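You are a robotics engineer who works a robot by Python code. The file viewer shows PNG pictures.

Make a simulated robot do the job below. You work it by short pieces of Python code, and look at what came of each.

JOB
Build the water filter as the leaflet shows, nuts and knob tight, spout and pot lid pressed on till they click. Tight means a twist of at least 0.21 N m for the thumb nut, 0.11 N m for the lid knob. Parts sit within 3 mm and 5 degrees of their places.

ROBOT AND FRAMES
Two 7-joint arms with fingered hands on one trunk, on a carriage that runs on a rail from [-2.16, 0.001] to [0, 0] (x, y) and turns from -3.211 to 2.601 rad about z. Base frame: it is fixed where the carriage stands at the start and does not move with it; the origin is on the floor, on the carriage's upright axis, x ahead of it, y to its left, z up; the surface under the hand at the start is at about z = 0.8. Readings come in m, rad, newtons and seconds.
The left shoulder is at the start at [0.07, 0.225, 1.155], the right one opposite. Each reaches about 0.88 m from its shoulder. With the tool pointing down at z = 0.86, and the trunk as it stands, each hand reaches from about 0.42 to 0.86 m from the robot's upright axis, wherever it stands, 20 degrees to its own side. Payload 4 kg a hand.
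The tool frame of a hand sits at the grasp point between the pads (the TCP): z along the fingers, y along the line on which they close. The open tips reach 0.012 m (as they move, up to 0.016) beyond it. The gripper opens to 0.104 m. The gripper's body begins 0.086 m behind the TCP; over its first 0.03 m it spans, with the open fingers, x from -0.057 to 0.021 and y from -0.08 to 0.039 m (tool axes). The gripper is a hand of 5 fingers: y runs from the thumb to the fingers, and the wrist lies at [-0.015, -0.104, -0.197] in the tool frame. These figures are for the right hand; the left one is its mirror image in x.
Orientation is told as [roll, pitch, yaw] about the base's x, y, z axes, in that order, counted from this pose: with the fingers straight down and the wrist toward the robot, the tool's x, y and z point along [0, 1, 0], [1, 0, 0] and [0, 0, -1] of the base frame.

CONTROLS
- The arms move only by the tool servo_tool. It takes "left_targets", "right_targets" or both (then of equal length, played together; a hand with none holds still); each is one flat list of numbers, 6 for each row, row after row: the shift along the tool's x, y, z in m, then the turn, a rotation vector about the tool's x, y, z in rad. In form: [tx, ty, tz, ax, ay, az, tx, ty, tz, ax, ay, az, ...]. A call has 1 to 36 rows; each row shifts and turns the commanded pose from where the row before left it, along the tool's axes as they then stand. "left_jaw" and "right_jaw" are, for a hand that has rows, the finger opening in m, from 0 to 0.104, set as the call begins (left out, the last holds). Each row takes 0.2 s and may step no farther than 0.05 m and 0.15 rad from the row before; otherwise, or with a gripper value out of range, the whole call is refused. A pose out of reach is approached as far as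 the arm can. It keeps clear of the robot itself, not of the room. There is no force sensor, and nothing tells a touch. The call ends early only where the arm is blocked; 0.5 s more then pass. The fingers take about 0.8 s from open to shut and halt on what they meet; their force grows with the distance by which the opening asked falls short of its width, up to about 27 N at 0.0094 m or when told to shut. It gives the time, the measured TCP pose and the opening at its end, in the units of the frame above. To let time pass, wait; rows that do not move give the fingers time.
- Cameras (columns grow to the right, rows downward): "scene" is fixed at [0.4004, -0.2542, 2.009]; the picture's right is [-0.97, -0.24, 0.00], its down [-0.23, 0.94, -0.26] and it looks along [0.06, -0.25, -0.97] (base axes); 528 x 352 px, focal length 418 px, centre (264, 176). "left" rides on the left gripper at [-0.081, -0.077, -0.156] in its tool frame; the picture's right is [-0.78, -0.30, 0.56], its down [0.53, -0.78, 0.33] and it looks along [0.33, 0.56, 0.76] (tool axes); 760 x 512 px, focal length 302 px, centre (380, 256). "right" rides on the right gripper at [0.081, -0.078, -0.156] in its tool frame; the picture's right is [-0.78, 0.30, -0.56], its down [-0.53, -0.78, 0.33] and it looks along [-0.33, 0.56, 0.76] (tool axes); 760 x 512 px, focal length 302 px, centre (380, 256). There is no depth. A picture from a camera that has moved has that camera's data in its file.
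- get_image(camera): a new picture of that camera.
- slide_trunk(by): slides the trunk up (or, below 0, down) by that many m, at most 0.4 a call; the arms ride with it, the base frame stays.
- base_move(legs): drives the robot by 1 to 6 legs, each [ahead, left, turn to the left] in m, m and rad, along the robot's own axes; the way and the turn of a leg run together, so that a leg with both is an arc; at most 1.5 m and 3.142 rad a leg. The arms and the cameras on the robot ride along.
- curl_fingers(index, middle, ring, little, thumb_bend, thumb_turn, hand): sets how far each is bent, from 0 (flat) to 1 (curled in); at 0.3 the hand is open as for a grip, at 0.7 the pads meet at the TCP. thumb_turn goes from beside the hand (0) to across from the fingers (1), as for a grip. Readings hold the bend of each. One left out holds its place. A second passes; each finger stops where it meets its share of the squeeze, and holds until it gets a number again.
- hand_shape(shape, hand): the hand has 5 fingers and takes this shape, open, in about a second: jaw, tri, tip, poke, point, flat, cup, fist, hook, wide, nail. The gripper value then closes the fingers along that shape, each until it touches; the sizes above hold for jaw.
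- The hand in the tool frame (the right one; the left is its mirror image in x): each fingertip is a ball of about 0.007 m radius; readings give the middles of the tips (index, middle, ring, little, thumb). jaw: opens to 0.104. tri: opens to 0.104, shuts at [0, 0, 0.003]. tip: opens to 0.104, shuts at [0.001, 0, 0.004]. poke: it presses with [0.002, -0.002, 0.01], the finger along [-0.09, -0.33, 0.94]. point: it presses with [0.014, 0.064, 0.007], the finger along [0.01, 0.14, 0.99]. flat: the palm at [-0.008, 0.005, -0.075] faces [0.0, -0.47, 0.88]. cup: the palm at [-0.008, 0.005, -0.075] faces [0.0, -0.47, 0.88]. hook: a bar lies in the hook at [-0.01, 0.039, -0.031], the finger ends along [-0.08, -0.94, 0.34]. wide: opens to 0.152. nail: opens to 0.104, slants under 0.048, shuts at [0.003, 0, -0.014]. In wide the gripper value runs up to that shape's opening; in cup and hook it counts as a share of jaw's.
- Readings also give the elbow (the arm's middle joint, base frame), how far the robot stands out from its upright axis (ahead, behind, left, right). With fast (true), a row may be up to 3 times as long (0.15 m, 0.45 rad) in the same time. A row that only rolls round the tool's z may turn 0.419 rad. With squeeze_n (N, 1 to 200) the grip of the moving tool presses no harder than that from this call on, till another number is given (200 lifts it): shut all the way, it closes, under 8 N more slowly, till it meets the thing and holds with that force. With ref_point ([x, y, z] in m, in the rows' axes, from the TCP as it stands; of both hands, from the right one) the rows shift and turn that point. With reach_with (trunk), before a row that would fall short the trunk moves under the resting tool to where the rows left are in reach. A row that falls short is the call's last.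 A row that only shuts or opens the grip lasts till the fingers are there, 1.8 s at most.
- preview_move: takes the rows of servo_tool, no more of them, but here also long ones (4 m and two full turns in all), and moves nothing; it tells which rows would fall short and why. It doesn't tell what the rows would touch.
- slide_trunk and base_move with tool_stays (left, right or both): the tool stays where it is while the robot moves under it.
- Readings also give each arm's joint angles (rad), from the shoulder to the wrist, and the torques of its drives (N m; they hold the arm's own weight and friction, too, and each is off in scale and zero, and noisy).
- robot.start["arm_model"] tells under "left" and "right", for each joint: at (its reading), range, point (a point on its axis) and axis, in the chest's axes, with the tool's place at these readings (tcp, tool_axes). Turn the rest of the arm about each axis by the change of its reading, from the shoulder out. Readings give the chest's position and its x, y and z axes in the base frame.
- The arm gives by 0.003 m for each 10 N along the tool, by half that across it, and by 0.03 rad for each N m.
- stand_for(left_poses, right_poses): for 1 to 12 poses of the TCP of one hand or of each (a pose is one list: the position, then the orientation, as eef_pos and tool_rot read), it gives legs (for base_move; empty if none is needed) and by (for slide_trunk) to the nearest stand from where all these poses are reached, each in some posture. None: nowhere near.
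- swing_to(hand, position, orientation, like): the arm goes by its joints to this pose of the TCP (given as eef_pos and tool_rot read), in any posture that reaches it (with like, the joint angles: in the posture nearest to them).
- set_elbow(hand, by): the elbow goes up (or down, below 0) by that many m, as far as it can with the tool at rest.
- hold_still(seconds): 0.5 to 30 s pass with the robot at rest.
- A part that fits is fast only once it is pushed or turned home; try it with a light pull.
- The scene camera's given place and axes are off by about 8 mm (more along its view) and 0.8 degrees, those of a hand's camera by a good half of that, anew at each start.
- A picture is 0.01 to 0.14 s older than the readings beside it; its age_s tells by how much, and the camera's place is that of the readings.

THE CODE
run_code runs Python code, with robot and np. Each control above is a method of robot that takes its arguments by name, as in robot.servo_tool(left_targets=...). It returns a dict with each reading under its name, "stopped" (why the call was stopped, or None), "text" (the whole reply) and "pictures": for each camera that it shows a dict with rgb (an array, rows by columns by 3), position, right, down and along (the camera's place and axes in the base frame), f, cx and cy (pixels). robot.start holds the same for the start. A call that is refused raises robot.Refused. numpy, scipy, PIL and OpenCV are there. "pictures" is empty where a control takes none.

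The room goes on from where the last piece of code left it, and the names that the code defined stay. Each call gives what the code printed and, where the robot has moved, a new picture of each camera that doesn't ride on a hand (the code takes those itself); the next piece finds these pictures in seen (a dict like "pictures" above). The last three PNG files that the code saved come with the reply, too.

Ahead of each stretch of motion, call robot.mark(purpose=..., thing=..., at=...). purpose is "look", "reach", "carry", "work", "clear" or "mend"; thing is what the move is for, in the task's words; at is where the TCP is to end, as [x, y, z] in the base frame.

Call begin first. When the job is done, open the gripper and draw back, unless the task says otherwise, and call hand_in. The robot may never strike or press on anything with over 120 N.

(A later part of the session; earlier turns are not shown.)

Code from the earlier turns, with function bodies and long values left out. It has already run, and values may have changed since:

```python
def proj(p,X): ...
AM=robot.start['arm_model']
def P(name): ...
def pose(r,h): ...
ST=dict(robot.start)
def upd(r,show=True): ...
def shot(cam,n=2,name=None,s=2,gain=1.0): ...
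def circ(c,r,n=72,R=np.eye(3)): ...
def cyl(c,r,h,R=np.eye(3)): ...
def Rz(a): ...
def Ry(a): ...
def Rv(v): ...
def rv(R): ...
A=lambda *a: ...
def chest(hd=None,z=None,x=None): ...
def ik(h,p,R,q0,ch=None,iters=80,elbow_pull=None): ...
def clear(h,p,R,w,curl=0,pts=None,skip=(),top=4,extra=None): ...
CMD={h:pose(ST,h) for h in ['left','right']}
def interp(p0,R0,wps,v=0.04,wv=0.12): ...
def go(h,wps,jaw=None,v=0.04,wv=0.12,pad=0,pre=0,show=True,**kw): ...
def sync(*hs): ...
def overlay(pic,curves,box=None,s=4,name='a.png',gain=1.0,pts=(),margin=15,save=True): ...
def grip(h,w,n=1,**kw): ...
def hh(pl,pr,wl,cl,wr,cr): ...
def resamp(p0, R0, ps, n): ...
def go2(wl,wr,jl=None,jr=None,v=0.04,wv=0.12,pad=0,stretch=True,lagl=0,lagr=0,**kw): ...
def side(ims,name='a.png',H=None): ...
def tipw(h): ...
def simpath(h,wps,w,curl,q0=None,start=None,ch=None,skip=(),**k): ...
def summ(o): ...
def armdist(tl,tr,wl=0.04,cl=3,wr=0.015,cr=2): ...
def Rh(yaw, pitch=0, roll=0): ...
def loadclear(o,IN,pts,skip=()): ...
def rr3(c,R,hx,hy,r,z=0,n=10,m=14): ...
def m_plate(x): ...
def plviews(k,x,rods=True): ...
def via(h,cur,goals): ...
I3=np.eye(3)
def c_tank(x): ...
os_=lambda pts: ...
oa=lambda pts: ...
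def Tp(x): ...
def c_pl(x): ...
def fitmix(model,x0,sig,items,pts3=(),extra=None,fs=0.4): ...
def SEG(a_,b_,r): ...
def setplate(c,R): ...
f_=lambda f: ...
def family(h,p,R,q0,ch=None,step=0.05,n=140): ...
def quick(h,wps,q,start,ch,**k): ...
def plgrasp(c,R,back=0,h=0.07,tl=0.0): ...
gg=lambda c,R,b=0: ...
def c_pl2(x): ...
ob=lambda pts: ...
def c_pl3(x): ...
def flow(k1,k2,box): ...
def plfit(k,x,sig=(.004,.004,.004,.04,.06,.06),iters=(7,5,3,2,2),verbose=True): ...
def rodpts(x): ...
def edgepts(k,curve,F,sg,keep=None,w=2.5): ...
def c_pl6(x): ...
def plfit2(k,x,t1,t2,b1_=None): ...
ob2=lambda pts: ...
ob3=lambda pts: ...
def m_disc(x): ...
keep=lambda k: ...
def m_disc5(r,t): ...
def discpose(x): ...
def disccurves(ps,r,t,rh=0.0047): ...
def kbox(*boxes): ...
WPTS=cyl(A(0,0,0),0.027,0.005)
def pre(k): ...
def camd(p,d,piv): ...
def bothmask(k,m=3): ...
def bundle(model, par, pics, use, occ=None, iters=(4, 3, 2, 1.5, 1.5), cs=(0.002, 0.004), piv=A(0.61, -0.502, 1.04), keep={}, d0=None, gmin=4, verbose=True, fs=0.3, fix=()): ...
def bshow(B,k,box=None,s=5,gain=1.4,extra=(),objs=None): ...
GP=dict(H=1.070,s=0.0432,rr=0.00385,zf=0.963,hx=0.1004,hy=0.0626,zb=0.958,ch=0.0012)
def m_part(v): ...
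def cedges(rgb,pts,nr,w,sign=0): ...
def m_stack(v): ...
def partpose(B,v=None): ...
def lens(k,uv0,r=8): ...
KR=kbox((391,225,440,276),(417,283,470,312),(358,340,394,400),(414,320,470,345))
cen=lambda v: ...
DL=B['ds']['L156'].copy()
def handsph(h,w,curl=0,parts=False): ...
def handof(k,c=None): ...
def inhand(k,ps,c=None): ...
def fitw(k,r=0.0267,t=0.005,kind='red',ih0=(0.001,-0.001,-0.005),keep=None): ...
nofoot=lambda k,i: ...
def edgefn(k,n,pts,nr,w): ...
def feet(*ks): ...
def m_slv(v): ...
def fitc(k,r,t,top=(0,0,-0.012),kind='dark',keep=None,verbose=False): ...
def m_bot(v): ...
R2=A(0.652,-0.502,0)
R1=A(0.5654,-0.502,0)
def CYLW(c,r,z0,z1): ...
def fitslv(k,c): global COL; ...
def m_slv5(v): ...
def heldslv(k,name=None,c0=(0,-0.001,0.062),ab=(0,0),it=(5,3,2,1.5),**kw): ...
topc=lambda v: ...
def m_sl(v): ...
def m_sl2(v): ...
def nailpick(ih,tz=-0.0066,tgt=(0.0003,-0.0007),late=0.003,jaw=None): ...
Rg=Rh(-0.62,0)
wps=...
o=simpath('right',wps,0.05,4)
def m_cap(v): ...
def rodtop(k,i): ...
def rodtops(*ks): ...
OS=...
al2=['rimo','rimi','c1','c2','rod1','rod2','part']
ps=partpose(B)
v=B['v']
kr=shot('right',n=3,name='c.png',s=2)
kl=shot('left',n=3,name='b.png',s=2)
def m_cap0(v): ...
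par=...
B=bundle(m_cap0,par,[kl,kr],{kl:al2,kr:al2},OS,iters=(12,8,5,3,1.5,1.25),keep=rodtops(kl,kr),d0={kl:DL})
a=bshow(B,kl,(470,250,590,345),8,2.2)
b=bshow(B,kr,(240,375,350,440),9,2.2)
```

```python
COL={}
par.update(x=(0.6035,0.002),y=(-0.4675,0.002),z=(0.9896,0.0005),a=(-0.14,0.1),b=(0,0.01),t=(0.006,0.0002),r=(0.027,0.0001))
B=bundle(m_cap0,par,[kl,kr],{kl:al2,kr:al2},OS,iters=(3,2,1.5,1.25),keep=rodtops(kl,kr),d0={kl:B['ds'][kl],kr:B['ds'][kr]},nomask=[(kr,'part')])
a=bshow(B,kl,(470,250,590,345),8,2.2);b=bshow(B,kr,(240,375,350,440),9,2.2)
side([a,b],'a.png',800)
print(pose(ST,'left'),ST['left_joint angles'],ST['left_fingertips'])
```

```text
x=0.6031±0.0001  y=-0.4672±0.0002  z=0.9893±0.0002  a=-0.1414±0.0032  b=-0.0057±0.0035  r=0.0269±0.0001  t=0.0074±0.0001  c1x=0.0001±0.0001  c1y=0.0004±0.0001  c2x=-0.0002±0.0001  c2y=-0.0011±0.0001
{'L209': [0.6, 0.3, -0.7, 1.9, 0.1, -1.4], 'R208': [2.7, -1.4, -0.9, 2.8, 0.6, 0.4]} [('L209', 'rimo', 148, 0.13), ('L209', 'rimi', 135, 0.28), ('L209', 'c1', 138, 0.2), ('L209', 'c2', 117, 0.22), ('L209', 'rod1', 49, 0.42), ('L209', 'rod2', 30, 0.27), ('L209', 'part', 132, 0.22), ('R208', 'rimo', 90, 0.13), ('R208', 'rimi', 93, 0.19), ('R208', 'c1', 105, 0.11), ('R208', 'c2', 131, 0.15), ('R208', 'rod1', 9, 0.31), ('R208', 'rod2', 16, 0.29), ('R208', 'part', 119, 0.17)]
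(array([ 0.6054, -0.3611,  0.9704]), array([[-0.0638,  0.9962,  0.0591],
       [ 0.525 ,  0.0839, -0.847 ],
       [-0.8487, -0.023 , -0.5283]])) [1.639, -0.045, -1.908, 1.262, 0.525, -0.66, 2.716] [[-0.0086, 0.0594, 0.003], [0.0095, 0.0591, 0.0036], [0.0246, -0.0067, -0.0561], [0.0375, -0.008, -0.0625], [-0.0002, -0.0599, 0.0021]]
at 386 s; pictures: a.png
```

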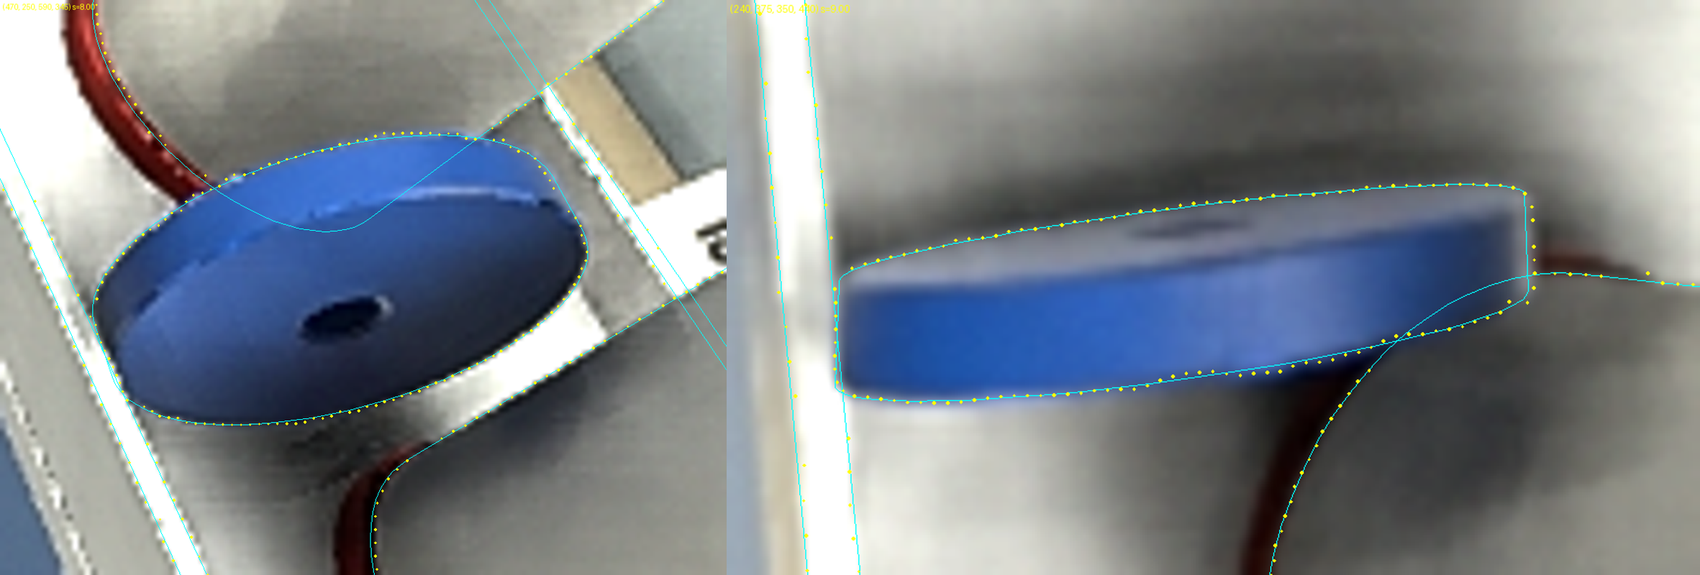

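```python
cc=A(0.6031,-0.4672,0.9893);n=A(0.990,-0.141,0);n/=np.linalg.norm(n);u=A(n[1],-n[0],0);ph=0.58
zt=np.cos(ph)*u-np.sin(ph)*A(0,0,1);RgL=np.c_[np.cross(n,zt),n,zt];pgL=cc-zt*0.0225+n*0.0005
print(pgL,RgL.round(3))
o=simpath('left',[(pgL-zt*0.035,RgL),(pgL,RgL)],0.03,2);summ(o);print([t[5] for t in o]);q=o[-1][2]
INC=(RgL.T@(cc-pgL),RgL.T@np.c_[u,np.cross(n,u),n])
CAPP=cyl(A(0,0,0),0.027,0.008)
for psi in(-1.57,-1.3,-1.05):
    z_=A(np.cos(psi),np.sin(psi),0);y_=A(0,0,1);Rt=np.c_[np.cross(y_,z_),y_,z_];pt=R1+A(0,0,1.080)-Rt@INC[0]
    Rm=RgL@Rv(rv(RgL.T@Rt)*0.15)
    wps=[(pgL+A(0.001,0.006,0.02),RgL,0.01),(pgL+A(-0.002,0.035,0.06),Rm,0.02),(pt+A(0.005,0.03,0.012),Rt),(pt,Rt,0.015),(pt-A(0,0,0.016),Rt)]
    o=simpath('left',wps,0.008,2,q0=q,start=(pgL,RgL));print(psi,end=' ');summ(o);print('  load',loadclear(o[1:-2],INC,CAPP),'q6',[round(t[2][5],2) for t in o][::3],'q5',[round(t[2][4],2) for t in o][::3],'q7',[round(t[2][6],2) for t in o][::3], o[-1][5])
```

```text
[ 0.6062 -0.4486  1.0016] [[ 0.077  0.99  -0.118]
 [ 0.543 -0.141 -0.828]
 [-0.836  0.    -0.548]]
n 3 min clear (9, 'middle', 'plate') maxerr 0.0001 max dq 0.43 q4max 1.12 end q [ 1.68 -0.32 -2.    0.77  1.24 -0.31  2.02] el [0.4  0.02 1.16] min el z 1.164
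[(40, 'index', 'plate'), (33, 'middle', 'plate'), (9, 'middle', 'plate')]
-1.57 n 22 min clear (-1, 'thumb', 'core1') maxerr 0.0839 max dq 0.45 q4max 1.11 end q [ 1.3  -0.34 -1.73  0.3   0.98  1.03  0.67] el [0.38 0.02 1.05] min el z 0.96
  load (1, 'plate', 0) q6 [np.float64(-0.32), np.float64(-0.34), np.float64(-0.39), np.float64(-0.27), np.float64(0.25), np.float64(0.68), np.float64(1.01), np.float64(1.03)] q5 [np.float64(1.23), np.float64(0.95), np.float64(0.26), np.float64(-0.46), np.float64(-0.97), np.float64(-0.01), np.float64(0.72), np.float64(0.98)] q7 [np.float64(2.01), np.float64(2.2), np.float64(2.41), np.float64(2.42), np.float64(1.86), np.float64(0.99), np.float64(0.75), np.float64(0.67)] (-1, 'thumb', 'core1')
-1.3 n 22 min clear (-1, 'thumb', 'core1') maxerr 0.0854 max dq 0.39 q4max 1.14 end q [ 1.32 -0.38 -1.91  0.41 -1.66 -0.95  2.98] el [0.38 0.01 1.05] min el z 1.001
  load (1, 'plate', 0) q6 [np.float64(-0.32), np.float64(-0.36), np.float64(-0.48), np.float64(-0.5), np.float64(-0.38), np.float64(-0.68), np.float64(-0.93), np.float64(-0.95)] q5 [np.float64(1.23), np.float64(0.95), np.float64(0.29), np.float64(-0.33), np.float64(-1.12), np.float64(-1.57), np.float64(-1.62), np.float64(-1.66)] q7 [np.float64(2.01), np.float64(2.21), np.float64(2.44), np.float64(2.47), np.float64(2.63), np.float64(2.98), np.float64(2.98), np.float64(2.98)] (-1, 'thumb', 'core1')
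-1.05 n 22 min clear (-1, 'thumb', 'core1') maxerr 0.0612 max dq 0.27 q4max 1.17 end q [ 1.21 -0.38 -1.61  0.57 -1.64 -0.87  2.88] el [0.37 0.01 1.03] min el z 1.028
  load (1, 'plate', 0) q6 [np.float64(-0.32), np.float64(-0.37), np.float64(-0.55), np.float64(-0.68), np.float64(-0.74), np.float64(-0.81), np.float64(-0.89), np.float64(-0.87)] q5 [np.float64(1.23), np.float64(0.96), np.float64(0.34), np.float64(-0.19), np.float64(-0.68), np.float64(-1.15), np.float64(-1.43), np.float64(-1.64)] q7 [np.float64(2.01), np.float64(2.22), np.float64(2.45), np.float64(2.48), np.float64(2.52), np.float64(2.64), np.float64(2.77), np.float64(2.88)] (-1, 'thumb', 'core1')
at 386 s; pictures: none, as the robot has not moved
```

```python
rgL=np.array(AM['left']['range']);print(rgL.round(2))
def sols(h,p,R,ch=None,n=25,seed=0):
    rs=np.random.RandomState(seed);rg=np.array(AM[h]['range']);out=[]
    for i in range(n):
        q,ep,er,pts=ik(h,p,R,rs.uniform(rg[:,0],rg[:,1]),ch)
        if ep<5e-4 and er<3e-3:out.append((round(float(np.minimum(q-rg[:,0],rg[:,1]-q).min()),2),q.round(2).tolist(),pts[3].round(2).tolist()))
    return sorted(out,reverse=True)
for sg in(1,-1):
  for psi in(-1.3,-1.0,-0.7):
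    z_=A(np.cos(psi),np.sin(psi),0);y_=A(0,0,sg);Rt=np.c_[np.cross(y_,z_),y_,z_];pt=R1+A(0,0,1.075)-Rt@INC[0]
    print(sg,psi,sols('left',pt,Rt)[:3])
```

```text
[[-1.15  2.97]
 [-0.4   2.57]
 [-2.57  2.57]
 [ 0.03  2.51]
 [-2.86  2.86]
 [-2.01  2.01]
 [-3.    3.  ]]
1 -1.3 []
1 -1.0 []
1 -0.7 []
-1 -1.3 [(0.02, [1.55, -0.38, -1.33, 0.74, -1.77, 0.8, -0.0], [0.39, 0.01, 1.14]), (0.02, [1.55, -0.38, -1.33, 0.74, -1.77, 0.8, -0.0], [0.39, 0.01, 1.14]), (0.02, [1.55, -0.38, -1.33, 0.74, -1.77, 0.8, -0.0], [0.39, 0.01, 1.13])]
-1 -1.0 []
-1 -0.7 []
at 386 s; pictures: none, as the robot has not moved
```

```python
qL0=np.array(ST['left_joint angles']);qR0=np.array(ST['right_joint angles']);rgR=np.array(AM['right']['range']);ch=chest()
Qg,E=quick('left',[(pgL-zt*0.035,RgL),(pgL,RgL)],qL0,CMD['left'],ch,v=0.01);print(Qg[-1].round(2),E)
res=[]
lift=(pgL+A(0.001,0.012,0.03),RgL)
for c in [A(0.52,-0.37,1.05),A(0.56,-0.37,1.06),A(0.48,-0.38,1.03),A(0.52,-0.33,1.03)]:
  for rho in(1.0,1.35,-1.2,-1.57):
    for up_ in(0,0.3,0.55):
      for dy in(0,0.35):
        xh=A(-u[1],u[0],0)
        RL=Rz(dy)@Rv(np.cross(zt,A(0,0,1))/np.linalg.norm(np.cross(zt,A(0,0,1)))*up_)@RgL@Rz(rho);pL=c-RL@INC[0]
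        nu=RL[:,1]*np.sign(RL[2,1]);zR=-nu;xR=-RL[:,2];RR=np.c_[xR,np.cross(zR,xR),zR];pR=c-RR@A(0,-0.002,0.0037)
        QL,EL=quick('left',[lift,(pL,RL)],Qg[-1],(pgL,RgL),ch)
        if EL>0.003:continue
        QR,ER=quick('right',[(pR-zR*0.05,RR),(pR,RR)],qR0,CMD['right'],ch)
        if ER>0.003:continue
        mL=np.minimum(QL[-1]-rgL[:,0],rgL[:,1]-QL[-1]).min();mR=np.minimum(QR-rgR[:,0],rgR[:,1]-QR).min()
        res.append((round(min(mL,mR),2),c.tolist(),rho,up_,dy,round(np.abs(np.diff(QL,axis=0)).max(),2),round(np.abs(np.diff(QR,axis=0)).max(),2),hh((pL,RL),(pR,RR),0.008,2,0.07,2)[0],round(float(np.arccos(nu[2])),2),round(float(np.linalg.norm(rv(RR.T@Rh(-0.5)))),2),QL[-1].round(1).tolist(),QR[-1].round(1).tolist()))
for r_ in sorted(res,key=lambda t:-t[0])[:30]:print(r_)
```

```text
[ 1.61 -0.3  -1.83  0.77  1.13 -0.38  1.93] 0.00010863817643589286
(np.float64(0.41), [0.56, -0.37, 1.06], -1.2, 0.3, 0, np.float64(0.07), np.float64(0.18), (23, 'middle', 'thumb'), 0.46, 0.55, [1.7, 0.0, -1.5, 1.1, 1.7, -1.0, 2.5], [0.9, 0.9, -0.5, 2.0, 0.9, -1.2, 0.8])
(np.float64(0.4), [0.56, -0.37, 1.06], -1.2, 0.55, 0, np.float64(0.07), np.float64(0.21), (23, 'middle', 'thumb'), 0.37, 0.51, [1.6, 0.1, -1.5, 1.3, 1.6, -0.7, 2.5], [1.0, 0.9, -0.6, 2.0, 0.7, -1.4, 0.7])
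(np.float64(0.34), [0.52, -0.33, 1.03], -1.2, 0, 0, np.float64(0.11), np.float64(0.19), (23, 'middle', 'thumb'), 0.68, 0.72, [1.8, 0.0, -1.6, 1.3, 1.6, -1.2, 2.7], [0.6, 1.0, -0.3, 2.1, 0.9, -1.1, 1.0])
(np.float64(0.33), [0.56, -0.37, 1.06], -1.57, 0.3, 0, np.float64(0.07), np.float64(0.12), (23, 'middle', 'thumb'), 0.28, 0.45, [1.7, -0.1, -1.4, 0.9, 1.9, -1.2, 2.6], [1.2, 0.8, -0.6, 1.7, 1.1, -1.6, 0.6])
(np.float64(0.33), [0.48, -0.38, 1.03], 1.35, 0, 0, np.float64(0.21), np.float64(0.14), (23, 'middle', 'index'), 0.62, 0.74, [1.3, 0.1, -1.4, 1.4, -0.3, 0.2, 1.7], [0.9, 1.0, -0.4, 1.7, 1.6, -1.5, 0.6])
(np.float64(0.33), [0.52, -0.33, 1.03], 1.35, 0, 0, np.float64(0.21), np.float64(0.12), (23, 'middle', 'index'), 0.62, 0.74, [1.3, 0.3, -1.4, 1.4, -0.2, 0.3, 1.7], [1.0, 0.8, -0.5, 1.6, 1.4, -1.6, 0.7])
(np.float64(0.32), [0.52, -0.37, 1.05], 1.35, 0, 0, np.float64(0.19), np.float64(0.12), (23, 'middle', 'index'), 0.62, 0.74, [1.4, 0.2, -1.5, 1.3, -0.1, 0.3, 1.7], [1.1, 0.9, -0.5, 1.5, 1.5, -1.6, 0.6])
(np.float64(0.31), [0.56, -0.37, 1.06], 1.35, 0, 0, np.float64(0.16), np.float64(0.11), (23, 'middle', 'index'), 0.62, 0.74, [1.5, 0.1, -1.5, 1.1, 0.1, 0.4, 1.6], [1.2, 0.7, -0.5, 1.4, 1.4, -1.6, 0.5])
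(np.float64(0.3), [0.52, -0.37, 1.05], -1.2, 0.3, 0, np.float64(0.08), np.float64(0.2), (23, 'middle', 'thumb'), 0.46, 0.55, [1.7, 0.0, -1.5, 1.3, 1.6, -0.9, 2.7], [0.8, 1.0, -0.4, 2.1, 0.9, -1.2, 0.9])
(np.float64(0.28), [0.56, -0.37, 1.06], -1.57, 0.55, 0, np.float64(0.08), np.float64(0.12), (23, 'middle', 'thumb'), 0.03, 0.36, [1.5, 0.0, -1.4, 1.1, 1.9, -0.9, 2.5], [1.3, 0.8, -0.8, 1.7, 1.0, -1.6, 0.6])
(np.float64(0.28), [0.52, -0.33, 1.03], 1.35, 0, 0.35, np.float64(0.27), np.float64(0.11), (23, 'middle', 'index'), 0.62, 0.98, [1.4, 0.3, -1.6, 1.7, -0.5, -0.4, 2.1], [1.1, 0.8, -0.6, 1.4, 1.6, -1.6, 0.3])
(np.float64(0.27), [0.52, -0.37, 1.05], -1.2, 0, 0, np.float64(0.11), np.float64(0.17), (23, 'middle', 'thumb'), 0.68, 0.72, [1.8, -0.1, -1.5, 1.1, 1.6, -1.3, 2.6], [0.6, 1.0, -0.2, 2.1, 1.1, -1.0, 0.9])
(np.float64(0.27), [0.52, -0.37, 1.05], -1.57, 0.3, 0, np.float64(0.08), np.float64(0.15), (23, 'middle', 'thumb'), 0.28, 0.45, [1.7, -0.0, -1.5, 1.1, 1.9, -1.1, 2.7], [1.1, 0.9, -0.5, 1.8, 1.2, -1.6, 0.7])
(np.float64(0.27), [0.52, -0.37, 1.05], -1.57, 0.55, 0, np.float64(0.07), np.float64(0.16), (23, 'middle', 'thumb'), 0.03, 0.36, [1.5, 0.1, -1.5, 1.3, 1.9, -0.8, 2.7], [1.3, 0.9, -0.8, 1.9, 1.1, -1.6, 0.7])
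(np.float64(0.27), [0.52, -0.33, 1.03], 1.35, 0.3, 0.35, np.float64(0.36), np.float64(0.1), (23, 'middle', 'index'), 0.35, 0.82, [1.0, 0.3, -1.3, 1.6, -1.4, -0.3, 2.6], [1.3, 0.8, -0.8, 1.6, 1.5, -1.6, 0.3])
(np.float64(0.27), [0.52, -0.33, 1.03], -1.2, 0.3, 0, np.float64(0.1), np.float64(0.22), (23, 'middle', 'thumb'), 0.46, 0.55, [1.6, 0.2, -1.5, 1.5, 1.5, -0.9, 2.7], [0.8, 1.0, -0.5, 2.2, 0.8, -1.3, 1.0])
(np.float64(0.27), [0.52, -0.33, 1.03], -1.57, 0.55, 0, np.float64(0.06), np.float64(0.15), (23, 'middle', 'thumb'), 0.03, 0.36, [1.5, 0.2, -1.5, 1.4, 1.9, -0.8, 2.7], [1.2, 0.8, -0.9, 1.9, 1.0, -1.6, 0.8])
(np.float64(0.26), [0.52, -0.37, 1.05], -1.2, 0.55, 0, np.float64(0.08), np.float64(0.21), (23, 'middle', 'thumb'), 0.37, 0.51, [1.5, 0.1, -1.5, 1.4, 1.5, -0.7, 2.7], [1.0, 1.0, -0.6, 2.1, 0.8, -1.4, 0.8])
(np.float64(0.26), [0.48, -0.38, 1.03], 1.35, 0.3, 0, np.float64(0.31), np.float64(0.13), (23, 'middle', 'index'), 0.35, 0.53, [0.8, -0.0, -0.9, 1.3, -0.8, 0.4, 1.8], [1.1, 1.0, -0.7, 1.8, 1.4, -1.6, 0.6])
(np.float64(0.26), [0.48, -0.38, 1.03], -1.2, 0, 0, np.float64(0.12), np.float64(0.38), (23, 'middle', 'thumb'), 0.68, 0.72, [1.8, -0.1, -1.5, 1.2, 1.6, -1.2, 2.7], [0.3, 1.2, -0.1, 2.2, 1.1, -0.9, 1.0])
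(np.float64(0.26), [0.52, -0.33, 1.03], 1.35, 0.3, 0, np.float64(0.31), np.float64(0.12), (23, 'middle', 'index'), 0.35, 0.53, [0.8, 0.1, -0.9, 1.3, -0.6, 0.5, 1.7], [1.2, 0.8, -0.7, 1.7, 1.3, -1.6, 0.7])
(np.float64(0.25), [0.48, -0.38, 1.03], 1.35, 0, 0.35, np.float64(0.28), np.float64(0.12), (23, 'middle', 'index'), 0.62, 0.98, [1.5, 0.1, -1.7, 1.7, -0.4, -0.5, 2.1], [1.1, 0.9, -0.6, 1.5, 1.8, -1.6, 0.2])
(np.float64(0.25), [0.48, -0.38, 1.03], 1.35, 0.3, 0.35, np.float64(0.37), np.float64(0.12), (23, 'middle', 'index'), 0.35, 0.82, [1.2, 0.1, -1.5, 1.6, -1.2, -0.6, 2.5], [1.2, 1.0, -0.7, 1.6, 1.6, -1.6, 0.2])
(np.float64(0.25), [0.52, -0.33, 1.03], -1.2, 0.55, 0, np.float64(0.09), np.float64(0.22), (23, 'middle', 'thumb'), 0.37, 0.51, [1.5, 0.3, -1.5, 1.6, 1.4, -0.7, 2.7], [1.0, 0.9, -0.7, 2.2, 0.7, -1.4, 0.9])
(np.float64(0.25), [0.52, -0.33, 1.03], -1.57, 0.3, 0, np.float64(0.07), np.float64(0.15), (23, 'middle', 'thumb'), 0.28, 0.45, [1.6, 0.1, -1.5, 1.3, 1.9, -1.0, 2.8], [1.0, 0.9, -0.6, 1.9, 1.1, -1.5, 0.8])
(np.float64(0.24), [0.52, -0.37, 1.05], 1.35, 0.3, 0, np.float64(0.29), np.float64(0.12), (23, 'middle', 'index'), 0.35, 0.53, [0.9, -0.0, -0.9, 1.2, -0.6, 0.5, 1.7], [1.3, 0.9, -0.7, 1.6, 1.4, -1.7, 0.6])
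(np.float64(0.24), [0.56, -0.37, 1.06], 1.35, 0.3, 0, np.float64(0.27), np.float64(0.11), (23, 'middle', 'index'), 0.35, 0.53, [1.0, -0.0, -0.9, 1.0, -0.5, 0.6, 1.6], [1.3, 0.7, -0.8, 1.4, 1.3, -1.7, 0.5])
(np.float64(0.24), [0.52, -0.33, 1.03], -1.57, 0, 0, np.float64(0.1), np.float64(0.13), (23, 'middle', 'thumb'), 0.58, 0.68, [1.7, -0.1, -1.5, 1.1, 1.8, -1.4, 2.8], [0.8, 0.8, -0.4, 1.9, 1.3, -1.4, 0.7])
(np.float64(0.23), [0.52, -0.37, 1.05], 1.35, 0.3, 0.35, np.float64(0.34), np.float64(0.11), (23, 'middle', 'index'), 0.35, 0.82, [1.1, 0.2, -1.4, 1.5, -1.3, -0.4, 2.5], [1.3, 0.8, -0.8, 1.5, 1.5, -1.7, 0.2])
(np.float64(0.22), [0.52, -0.37, 1.05], 1.35, 0, 0.35, np.float64(0.25), np.float64(0.11), (23, 'middle', 'index'), 0.62, 0.98, [1.5, 0.2, -1.6, 1.6, -0.4, -0.4, 2.1], [1.2, 0.8, -0.7, 1.3, 1.7, -1.7, 0.2])
at 386 s; pictures: none, as the robot has not moved
```

```python
robot.mark(purpose='mend',thing='fallen blue cap',at=[float(v) for v in pgL])
# the left camera reads this much off the plate's frame
off=-B['ds'][kl][:3];print(off)
sync('left')
go('left',[(pgL+off-zt*0.035,RgL,0.03),(pgL+off-zt*0.004,RgL,0.012)],jaw=0.032,pad=1)
kr=shot('right',n=2,name='c.png',s=1.5);kl=shot('left',n=2,name='b.png',s=1.5)
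print(tipw('left')[[0,1,4]],(tipw('left')[[0,1,4]]-cc)@np.c_[n,zt,np.cross(n,zt)])
```

```text
[-0.0006 -0.0003  0.0007]
left t 388.2 pos [ 0.6073 -0.4439  1.0033] err mm [ 1.1  1.7 -1.2] rot err [ 0.003 -0.001  0.004] w 0.0294 
  q [1.513, -0.269, -1.618, 0.782, 0.993, -0.469, 1.826] el [0.4059, 0.0377, 1.1172] chest z 1.1381 
  tq [18.49, -1.03, 4.8, -0.1, -0.42, 0.66, -0.02]
pic R210
pic L211
[[ 0.6265 -0.4551  1.0092]
 [ 0.6294 -0.4449  0.994 ]
 [ 0.586  -0.4441  1.0017]] [[ 0.0215 -0.0237 -0.0083]
 [ 0.0229 -0.0241  0.0102]
 [-0.0202 -0.0239  0.0008]]
at 388 s; pictures: scene, c.png, b.png
```

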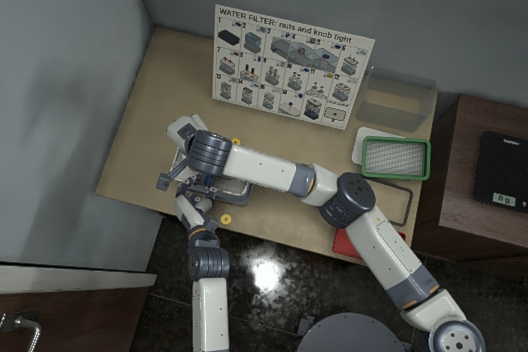

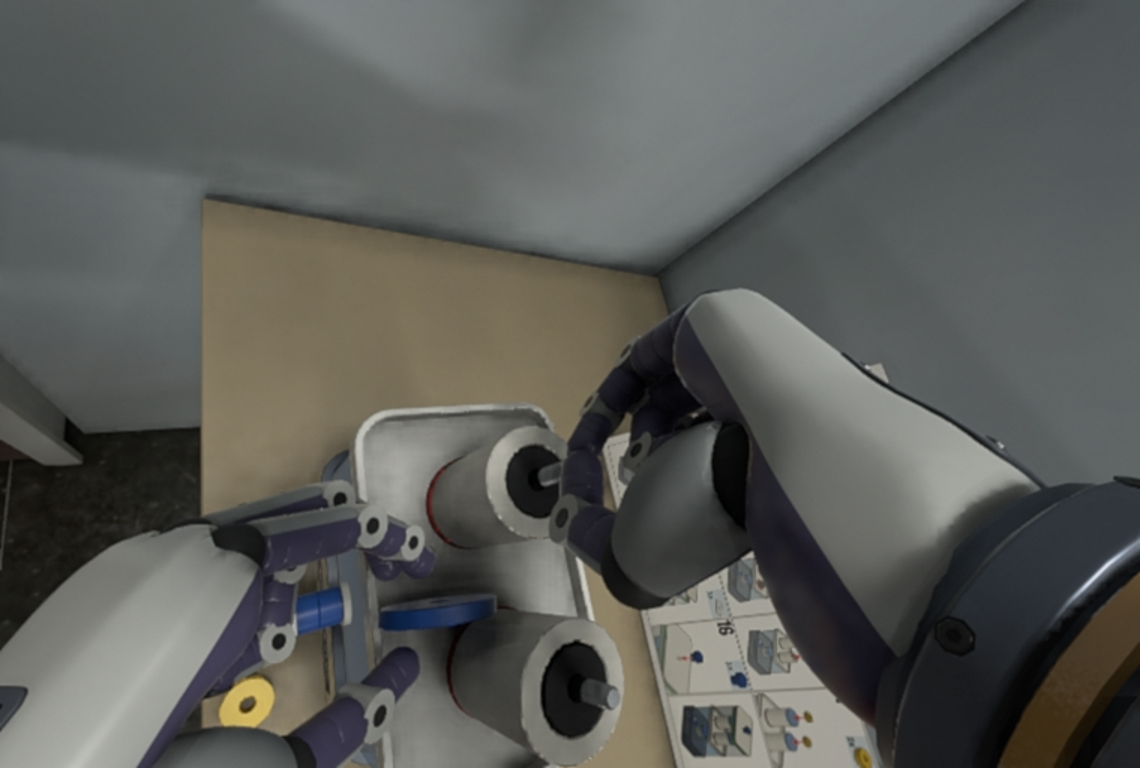

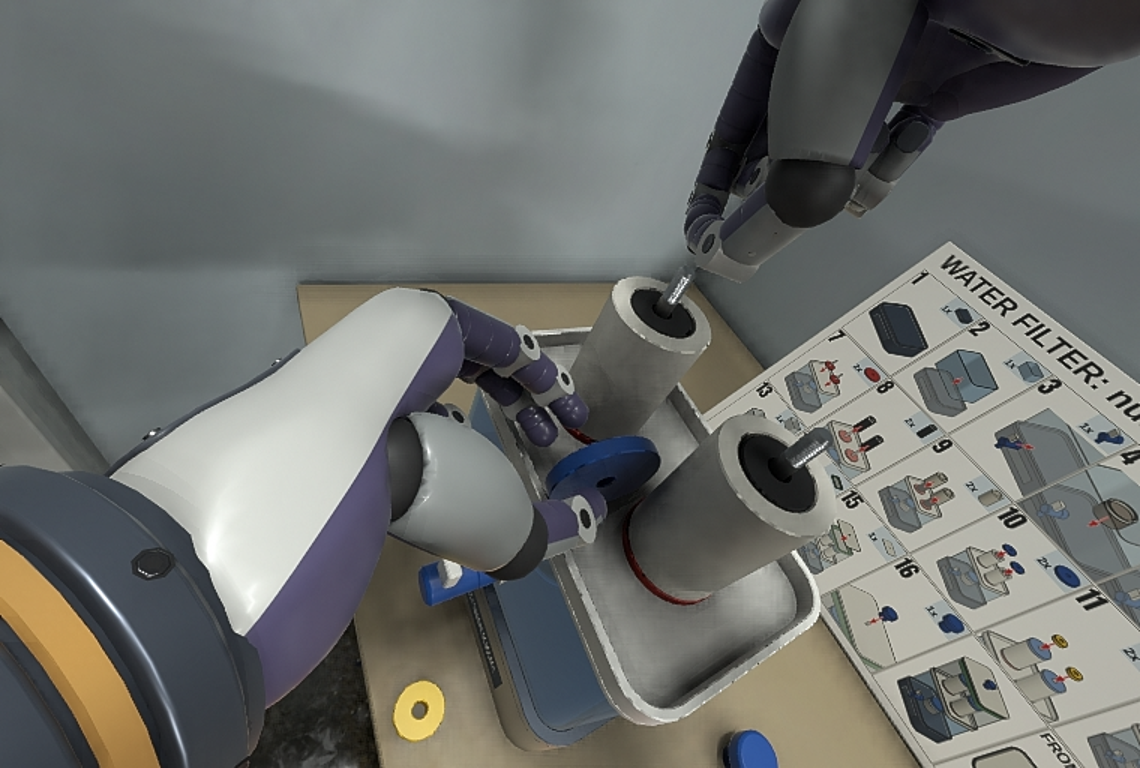

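```python
def leftcap(k,IN0,name=None,it=(7,5,3,2,1.5),col='blue'):
    global COL
    COL={'part':col} if col else {};p,R=handof(k);c=p+R@IN0[0];R0=R@IN0[1]
    def m(v):return dict(part=cyl(A(v['x'],v['y'],v['z']),0.027,0.0077,R0@Rv(A(v['a'],v['b'],0))))
    Bs=bundle(m,dict(x=(c[0],0.004),y=(c[1],0.004),z=(c[2],0.004),a=(0,0.12),b=(0,0.12)),[k],{k:['part']},iters=it,fix=[k]);v=Bs['v']
    ih=inhand(k,(A(v['x'],v['y'],v['z']),R0@Rv(A(v['a'],v['b'],0))));print('cap in hand',ih[0],ih[1][:,2].round(3))
    if name:bshow(Bs,k,objs=['part'],gain=2).save(name)
    return ih
ih=leftcap(kl,(A(0,-0.001,0.0275),INC[1]))
pc,Rc=CMD['left'];tql=ST['left_joint torques']
d=Rc@(ih[0]-A(0,-0.0005,0.0215))
print(d)
if np.linalg.norm(d)<0.009:
    go('left',[(pc+d,Rc,0.004)],show=False);grip('left',0.0,squeeze_n=8)
    k1=shot('left',n=2);ih=leftcap(k1,(A(0,-0.0005,0.0215),INC[1]),'a.png')
    kr=shot('right',n=2);overlay(kr,[],box=(200,330,380,480),s=6,gain=1.8,name='b.png')
```

```text
x=0.6027±0.0003  y=-0.4680±0.0006  z=0.9895±0.0008  a=-0.0011±0.0091  b=-0.0019±0.0062
{'L211': [0.0, 0.0, -0.0, 0.0, -0.0, -0.0]} [('L211', 'part', 104, 0.23)]
cap in hand [-0.0008 -0.0014  0.0271] [ 0.002  1.    -0.001]
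[-0.0016 -0.0049 -0.0024]
left t 390.6 pos [ 0.605  -0.4501  1.0004] err mm [ 0.5  0.4 -1.7] rot err [ 0.002 -0.003  0.004] w 0.0051 
  q [1.508, -0.29, -1.616, 0.75, 1.0, -0.464, 1.81] el [0.4067, 0.0327, 1.118] chest z 1.1381 
  tq [17.77, -2.1, 4.85, -0.22, -0.3, 0.79, -0.08]
  tips [[-0.0087, 0.0085, 0.0041], [0.0088, 0.0093, 0.0035], [0.024, -0.0075, -0.0572], [0.0355, -0.0082, -0.0623], [-0.0003, -0.0097, 0.0037]] [0.69, 0.69, 0.96, 0.97, 0.68, 1.0]
pic L212
x=0.6020±0.0010  y=-0.4672±0.0014  z=0.9897±0.0016  a=0.0192±0.0128  b=0.0245±0.0214
{'L212': [0.0, -0.0, -0.0, 0.0, -0.0, -0.0]} [('L212', 'part', 62, 0.15)]
cap in hand [-0.0008 -0.0015  0.0205] [-0.03  1.    0.01]
pic R213
at 391 s; pictures: scene, a.png, b.png
```

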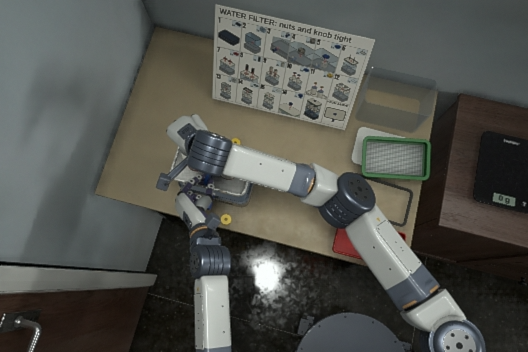

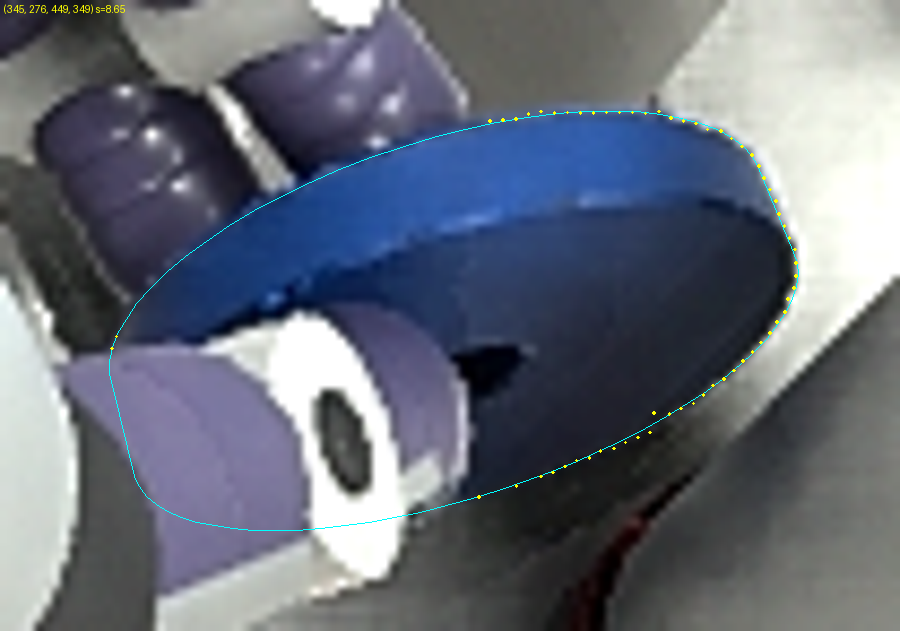

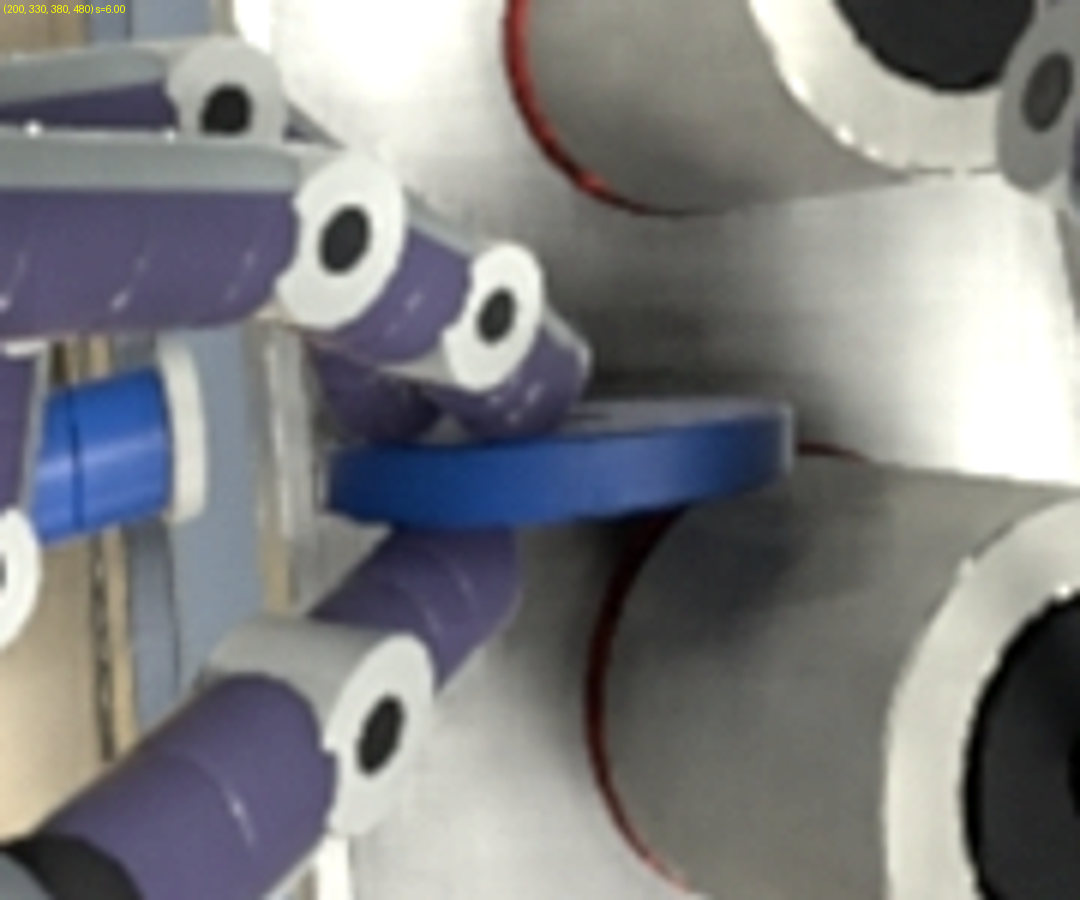

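```python
INL=(A(-0.0008,-0.001,0.021),INC[1]);pc,Rc=CMD['left'];ax=np.cross(zt,A(0,0,1));ax/=np.linalg.norm(ax)
for c,rho,up_,dy in [(A(0.55,-0.40,1.05),-1.25,0.42,0),(A(0.55,-0.39,1.05),-1.25,0.42,-0.15),(A(0.56,-0.385,1.055),-1.25,0.42,0)]:
    RL=Rz(dy)@Rv(ax*up_)@RgL@Rz(rho);pL=c-RL@INL[0]
    nu=-RL[:,1];zR=-nu;xR=-RL[:,2];RR=np.c_[xR,np.cross(zR,xR),zR];pR=c-RR@A(0,-0.002,0.0037)
    wl=[(pc+A(0,0.001,0.02),Rc,0.01),(pc+A(-0.006,0.035,0.045),Rc@Rv(rv(Rc.T@RL)*0.12),0.02),(pL,RL)]
    o=simpath('left',wl,0.006,2);summ(o);print(' load',loadclear(o[1:],INL,CAPP),'hh',min(hh(t[:2],CMD['right'],0.006,2,0.0,4)[0] for t in o))
    wr=[(CMD['right'][0]+A(-0.015,0.01,0.03),CMD['right'][1]),(pR-zR*0.07,RR),(pR,RR)]
    o2=simpath('right',wr,0.072,2);summ(o2);print(' hh',[hh((pL,RL),t[:2],0.006,2,0.104 if i<len(o2)-2 else 0.072,2)[0] for i,t in enumerate(o2)][-5:],min(armdist(o[-1],t,0.006,2,0.072,2) for t in o2),RR.round(2))
```

```text
n 16 min clear (16, 'middle', 'plate') maxerr 0.0001 max dq 0.08 q4max 1.12 end q [ 1.48 -0.05 -1.29  1.12  1.46 -0.98  2.56] el [0.44 0.11 1.11] min el z 1.112
 load (2, 'core1', 0) hh (54, 'index', 'thumb')
n 8 min clear (28, 'middle', 'rod2') maxerr 0.0 max dq 0.22 q4max 1.94 end q [ 0.96  0.99 -0.56  1.94  0.92 -1.26  0.7 ] el [ 0.14 -0.54  1.04] min el z 1.04
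 hh [(50, 'thumb', 'thumb'), (58, 'thumb', 'thumb'), (71, 'thumb', 'index'), (38, 'thumb', 'thumb'), (23, 'middle', 'thumb')] (23, 'middle', 'thumb') [[ 0.14  0.93  0.33]
 [ 0.98 -0.18  0.11]
 [ 0.16  0.31 -0.94]]
n 16 min clear (16, 'middle', 'plate') maxerr 0.0001 max dq 0.07 q4max 1.01 end q [ 1.49 -0.06 -1.27  1.01  1.65 -1.03  2.27] el [0.44 0.1  1.12] min el z 1.115
 load (2, 'core1', 0) hh (54, 'index', 'thumb')
n 7 min clear (30, 'index', 'rod2') maxerr 0.0 max dq 0.28 q4max 2.0 end q [ 1.01  0.96 -0.64  1.99  0.77 -1.38  0.9 ] el [ 0.15 -0.54  1.04] min el z 1.042
 hh [(49, 'thumb', 'thumb'), (54, 'thumb', 'thumb'), (71, 'thumb', 'index'), (38, 'thumb', 'thumb'), (23, 'middle', 'thumb')] (23, 'middle', 'thumb') [[ 0.28  0.89  0.35]
 [ 0.95 -0.32  0.05]
 [ 0.16  0.31 -0.94]]
n 16 min clear (16, 'middle', 'plate') maxerr 0.0001 max dq 0.08 q4max 1.13 end q [ 1.49 -0.02 -1.28  1.13  1.49 -0.99  2.54] el [0.44 0.12 1.11] min el z 1.115
 load (2, 'core1', 0) hh (54, 'index', 'thumb')
n 8 min clear (29, 'middle', 'rod2') maxerr 0.0 max dq 0.21 q4max 1.93 end q [ 1.    0.94 -0.59  1.92  0.89 -1.3   0.72] el [ 0.16 -0.53  1.04] min el z 1.039
 hh [(55, 'thumb', 'thumb'), (60, 'thumb', 'thumb'), (71, 'thumb', 'index'), (38, 'thumb', 'thumb'), (23, 'middle', 'thumb')] (23, 'middle', 'thumb') [[ 0.14  0.93  0.33]
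 [ 0.98 -0.18  0.11]
 [ 0.16  0.31 -0.94]]
at 391 s; pictures: none, as the robot has not moved
```

```python
c,rho,up_,dy=A(0.55,-0.395,1.05),-1.25,0.42,-0.12
RL=Rz(dy)@Rv(ax*up_)@RgL@Rz(rho);pL=c-RL@INL[0]
nu=-RL[:,1];zR=-nu;xR=-RL[:,2];RR=np.c_[xR,np.cross(zR,xR),zR];pR=c-RR@A(0,-0.002,0.0037)
robot.mark(purpose='mend',thing='fallen blue cap',at=[float(v) for v in pL])
go('left',[(pc+A(0.002,0.002,0.022),Rc,0.008)],show=False)
k2=shot('left',n=2);ih=leftcap(k2,INL,'a.png')
if np.linalg.norm(ih[0]-INL[0])<0.003:
    wl=[(pc+A(-0.004,0.035,0.045),Rc@Rv(rv(Rc.T@RL)*0.12),0.02),(pL,RL)]
    wr=[(CMD['right'][0]+A(-0.01,0.0,0.035),CMD['right'][1]),(CMD['right'][0]+A(-0.07,0.0,0.06),Rh(-0.5,0.15)),(pR-zR*0.055,RR)]
    pl_=interp(*CMD['left'],wl);pr_=resamp(*CMD['right'],interp(*CMD['right'],wr),len(pl_))
    m=min(hh(a,b,0.006,2,0.0,4)[0] for a,b in zip(pl_,pr_));print(m,min(clear('right',*b,0.0,4)[0] for b in pr_))
    if m[0]>20:
        go2(wl,wr,pad=0)
        r=upd(robot.hand_shape(shape='tri',hand='right'),False)
        kr=shot('right',n=3,name='c.png',s=1.5);kl=shot('left',n=3,name='b.png',s=1.5)
```

```text
pic L214
x=0.6046±0.0006  y=-0.4651±0.0011  z=1.0114±0.0013  a=0.0015±0.0069  b=0.0616±0.0128
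{'L214': [0.0, 0.0, 0.0, -0.0, 0.0, -0.0]} [('L214', 'part', 70, 0.11)]
cap in hand [-0.0007 -0.001   0.0217] [-0.035  0.998  0.051]
(50, 'thumb', 'index') (26, 'index', 'rod2')
left t 394.8 pos [ 0.556  -0.3749  1.0494] err mm [ 1.  -0.2 -2.8] rot err [-0.001  0.001  0.001] w 0.0053 
  q [1.583, -0.044, -1.464, 1.012, 1.815, -0.904, 2.295] el [0.4381, 0.1063, 1.1447]
right t 394.8 pos [ 0.5326 -0.401   1.1056] err mm [ 1.  -1.6 -0. ] rot err [ 0.    -0.002 -0.002] w 0.0 
  q [1.087, 0.958, -0.55, 1.979, 0.88, -1.475, 0.817] el [0.1554, -0.5367, 1.06]
pic R215
pic L216
at 400 s; pictures: scene, a.png, c.png, b.png
```

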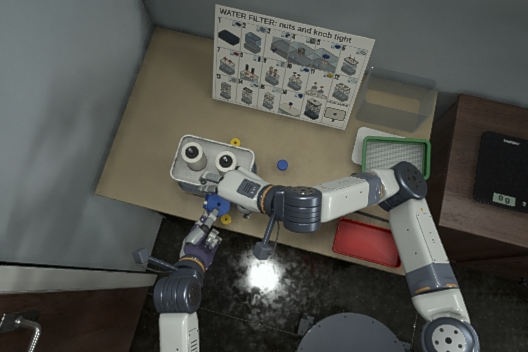

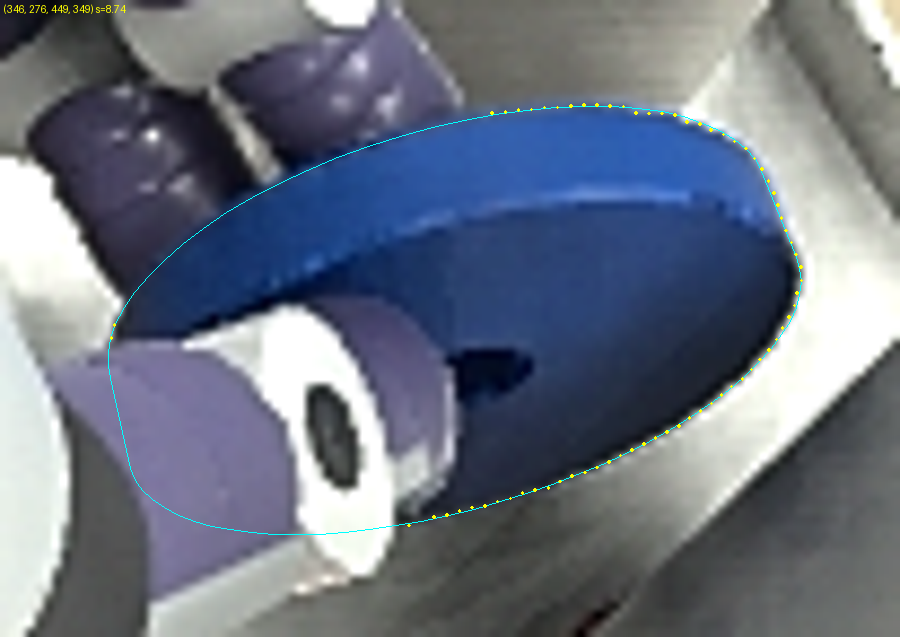

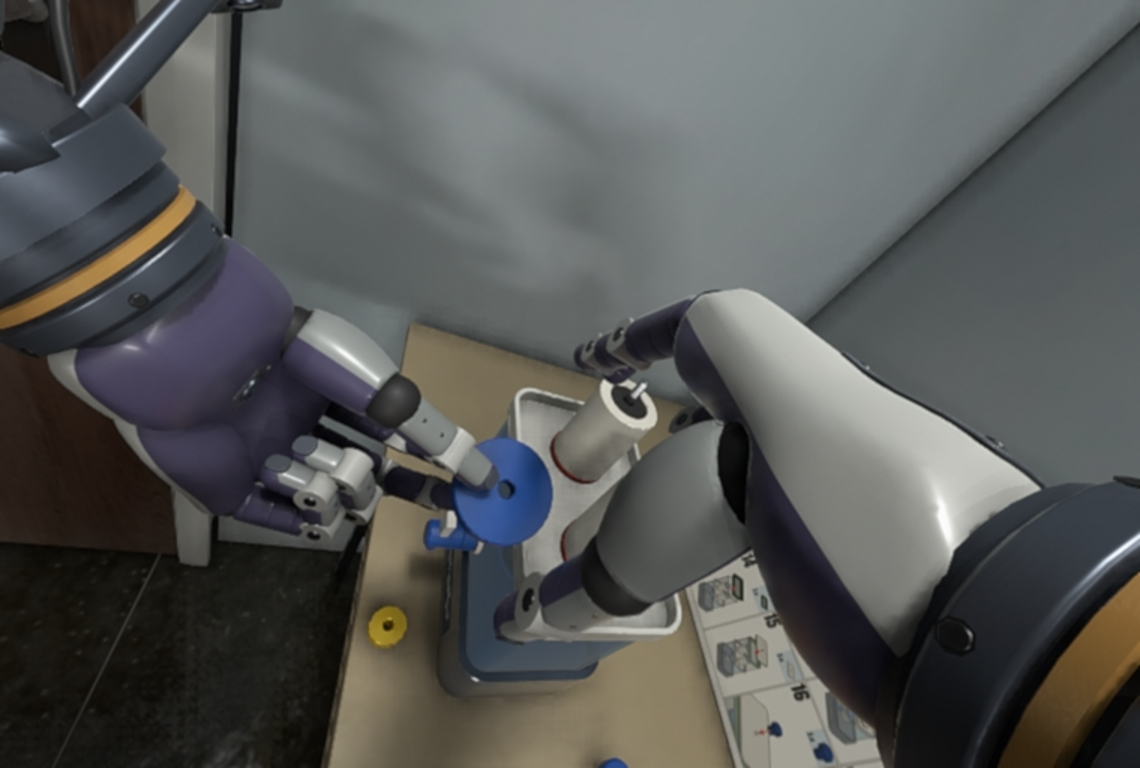

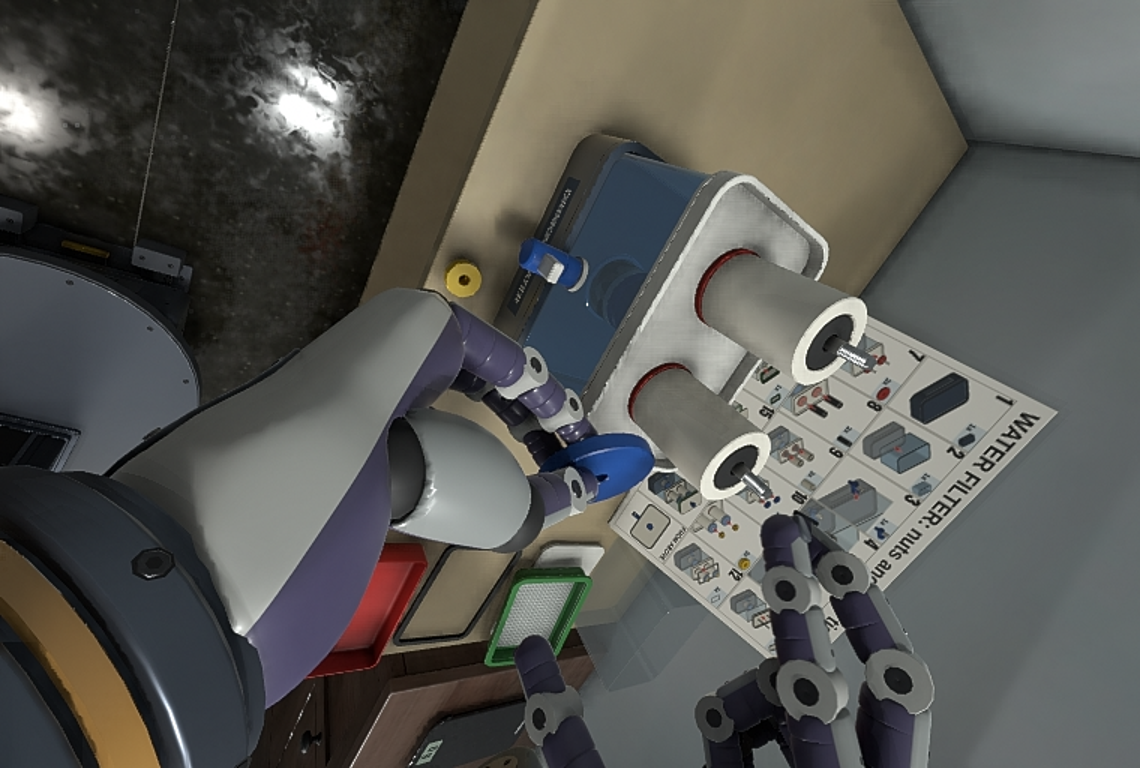

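```python
ihl=leftcap(kl,(A(-0.0007,-0.001,0.0217),INC[1]))
p_,R_=handof(kl);c0=p_+R_@ihl[0];n0=-(R_@ihl[1])[:,2];print(c0,n0)
def capR(n):return Rv(np.cross([0,0,1],n)/np.linalg.norm(np.cross([0,0,1],n))*np.arccos(n[2]))
R0=capR(n0)
def m_cap1(v):
    o=m_cap(v);o['part']=cyl(A(v['x'],v['y'],v['z']),v['r'],v['t'],R0@Rv(A(v['a'],v['b'],0)));return o
COL={'part':'blue'}
par=dict(x=(c0[0],0.003),y=(c0[1],0.003),z=(c0[2],0.003),a=(0,0.06),b=(0,0.06),r=(0.027,0.0001),t=(0.0077,0.0003),c1x=(0,0.001),c1y=(0,0.001),c2x=(0,0.001),c2y=(0,0.001))
KL1=kbox((350,296,402,345));KR1=kbox((295,285,328,335))
B=bundle(m_cap1,par,[kl,kr],{kl:al2,kr:['rimo','rimi','c2','part']},OS,iters=(6,4,3,1.5,1.25),keep={**rodtops(kl,kr),(kl,'part'):KL1,(kr,'part'):KR1},nomask=[(kl,'part'),(kr,'part')])
v=B['v'];cur=(A(v['x'],v['y'],v['z']),R0@Rv(A(v['a'],v['b'],0)));ihr=inhand(kr,cur,B['C'][kr]);print(ihr[0],ihr[1][:,2])
side([bshow(B,kl,objs=['part'],gain=2),bshow(B,kr,objs=['part'],gain=2)],'a.png',800)
```

```text
x=0.5497±0.0008  y=-0.3971±0.0015  z=1.0474±0.0013  a=-0.0015±0.0068  b=0.0369±0.0122
{'L216': [0.0, 0.0, 0.0, 0.0, 0.0, -0.0]} [('L216', 'part', 71, 0.16)]
cap in hand [ 0.0002 -0.0006  0.0226] [-0.019  0.999  0.032]
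[ 0.5497 -0.3971  1.0474] [-0.351  -0.0273  0.936 ]
x=0.5523±0.0004  y=-0.3916±0.0005  z=1.0530±0.0006  a=-0.0117±0.0113  b=0.0228±0.0086  r=0.0263±0.0001  t=0.0065±0.0005  c1x=-0.0003±0.0002  c1y=0.0063±0.0002  c2x=-0.0014±0.0001  c2y=0.0029±0.0002
{'L216': [1.2, 4.5, 2.9, 11.8, 0.5, -2.0], 'R215': [3.6, -0.7, -0.4, -6.1, 7.0, 0.6]} [('L216', 'rimo', 118, 0.17), ('L216', 'rimi', 111, 0.15), ('L216', 'c1', 132, 0.18), ('L216', 'c2', 120, 0.17), ('L216', 'rod1', 11, 0.37), ('L216', 'rod2', 14, 0.27), ('L216', 'part', 73, 0.11), ('R215', 'rimo', 44, 0.29), ('R215', 'rimi', 36, 0.13), ('R215', 'c2', 80, 0.19), ('R215', 'part', 97, 0.15)]
[ 0.0039 -0.0051  0.0536] [ 0.0431 -0.0064 -0.9991]
at 400 s; pictures: a.png
```

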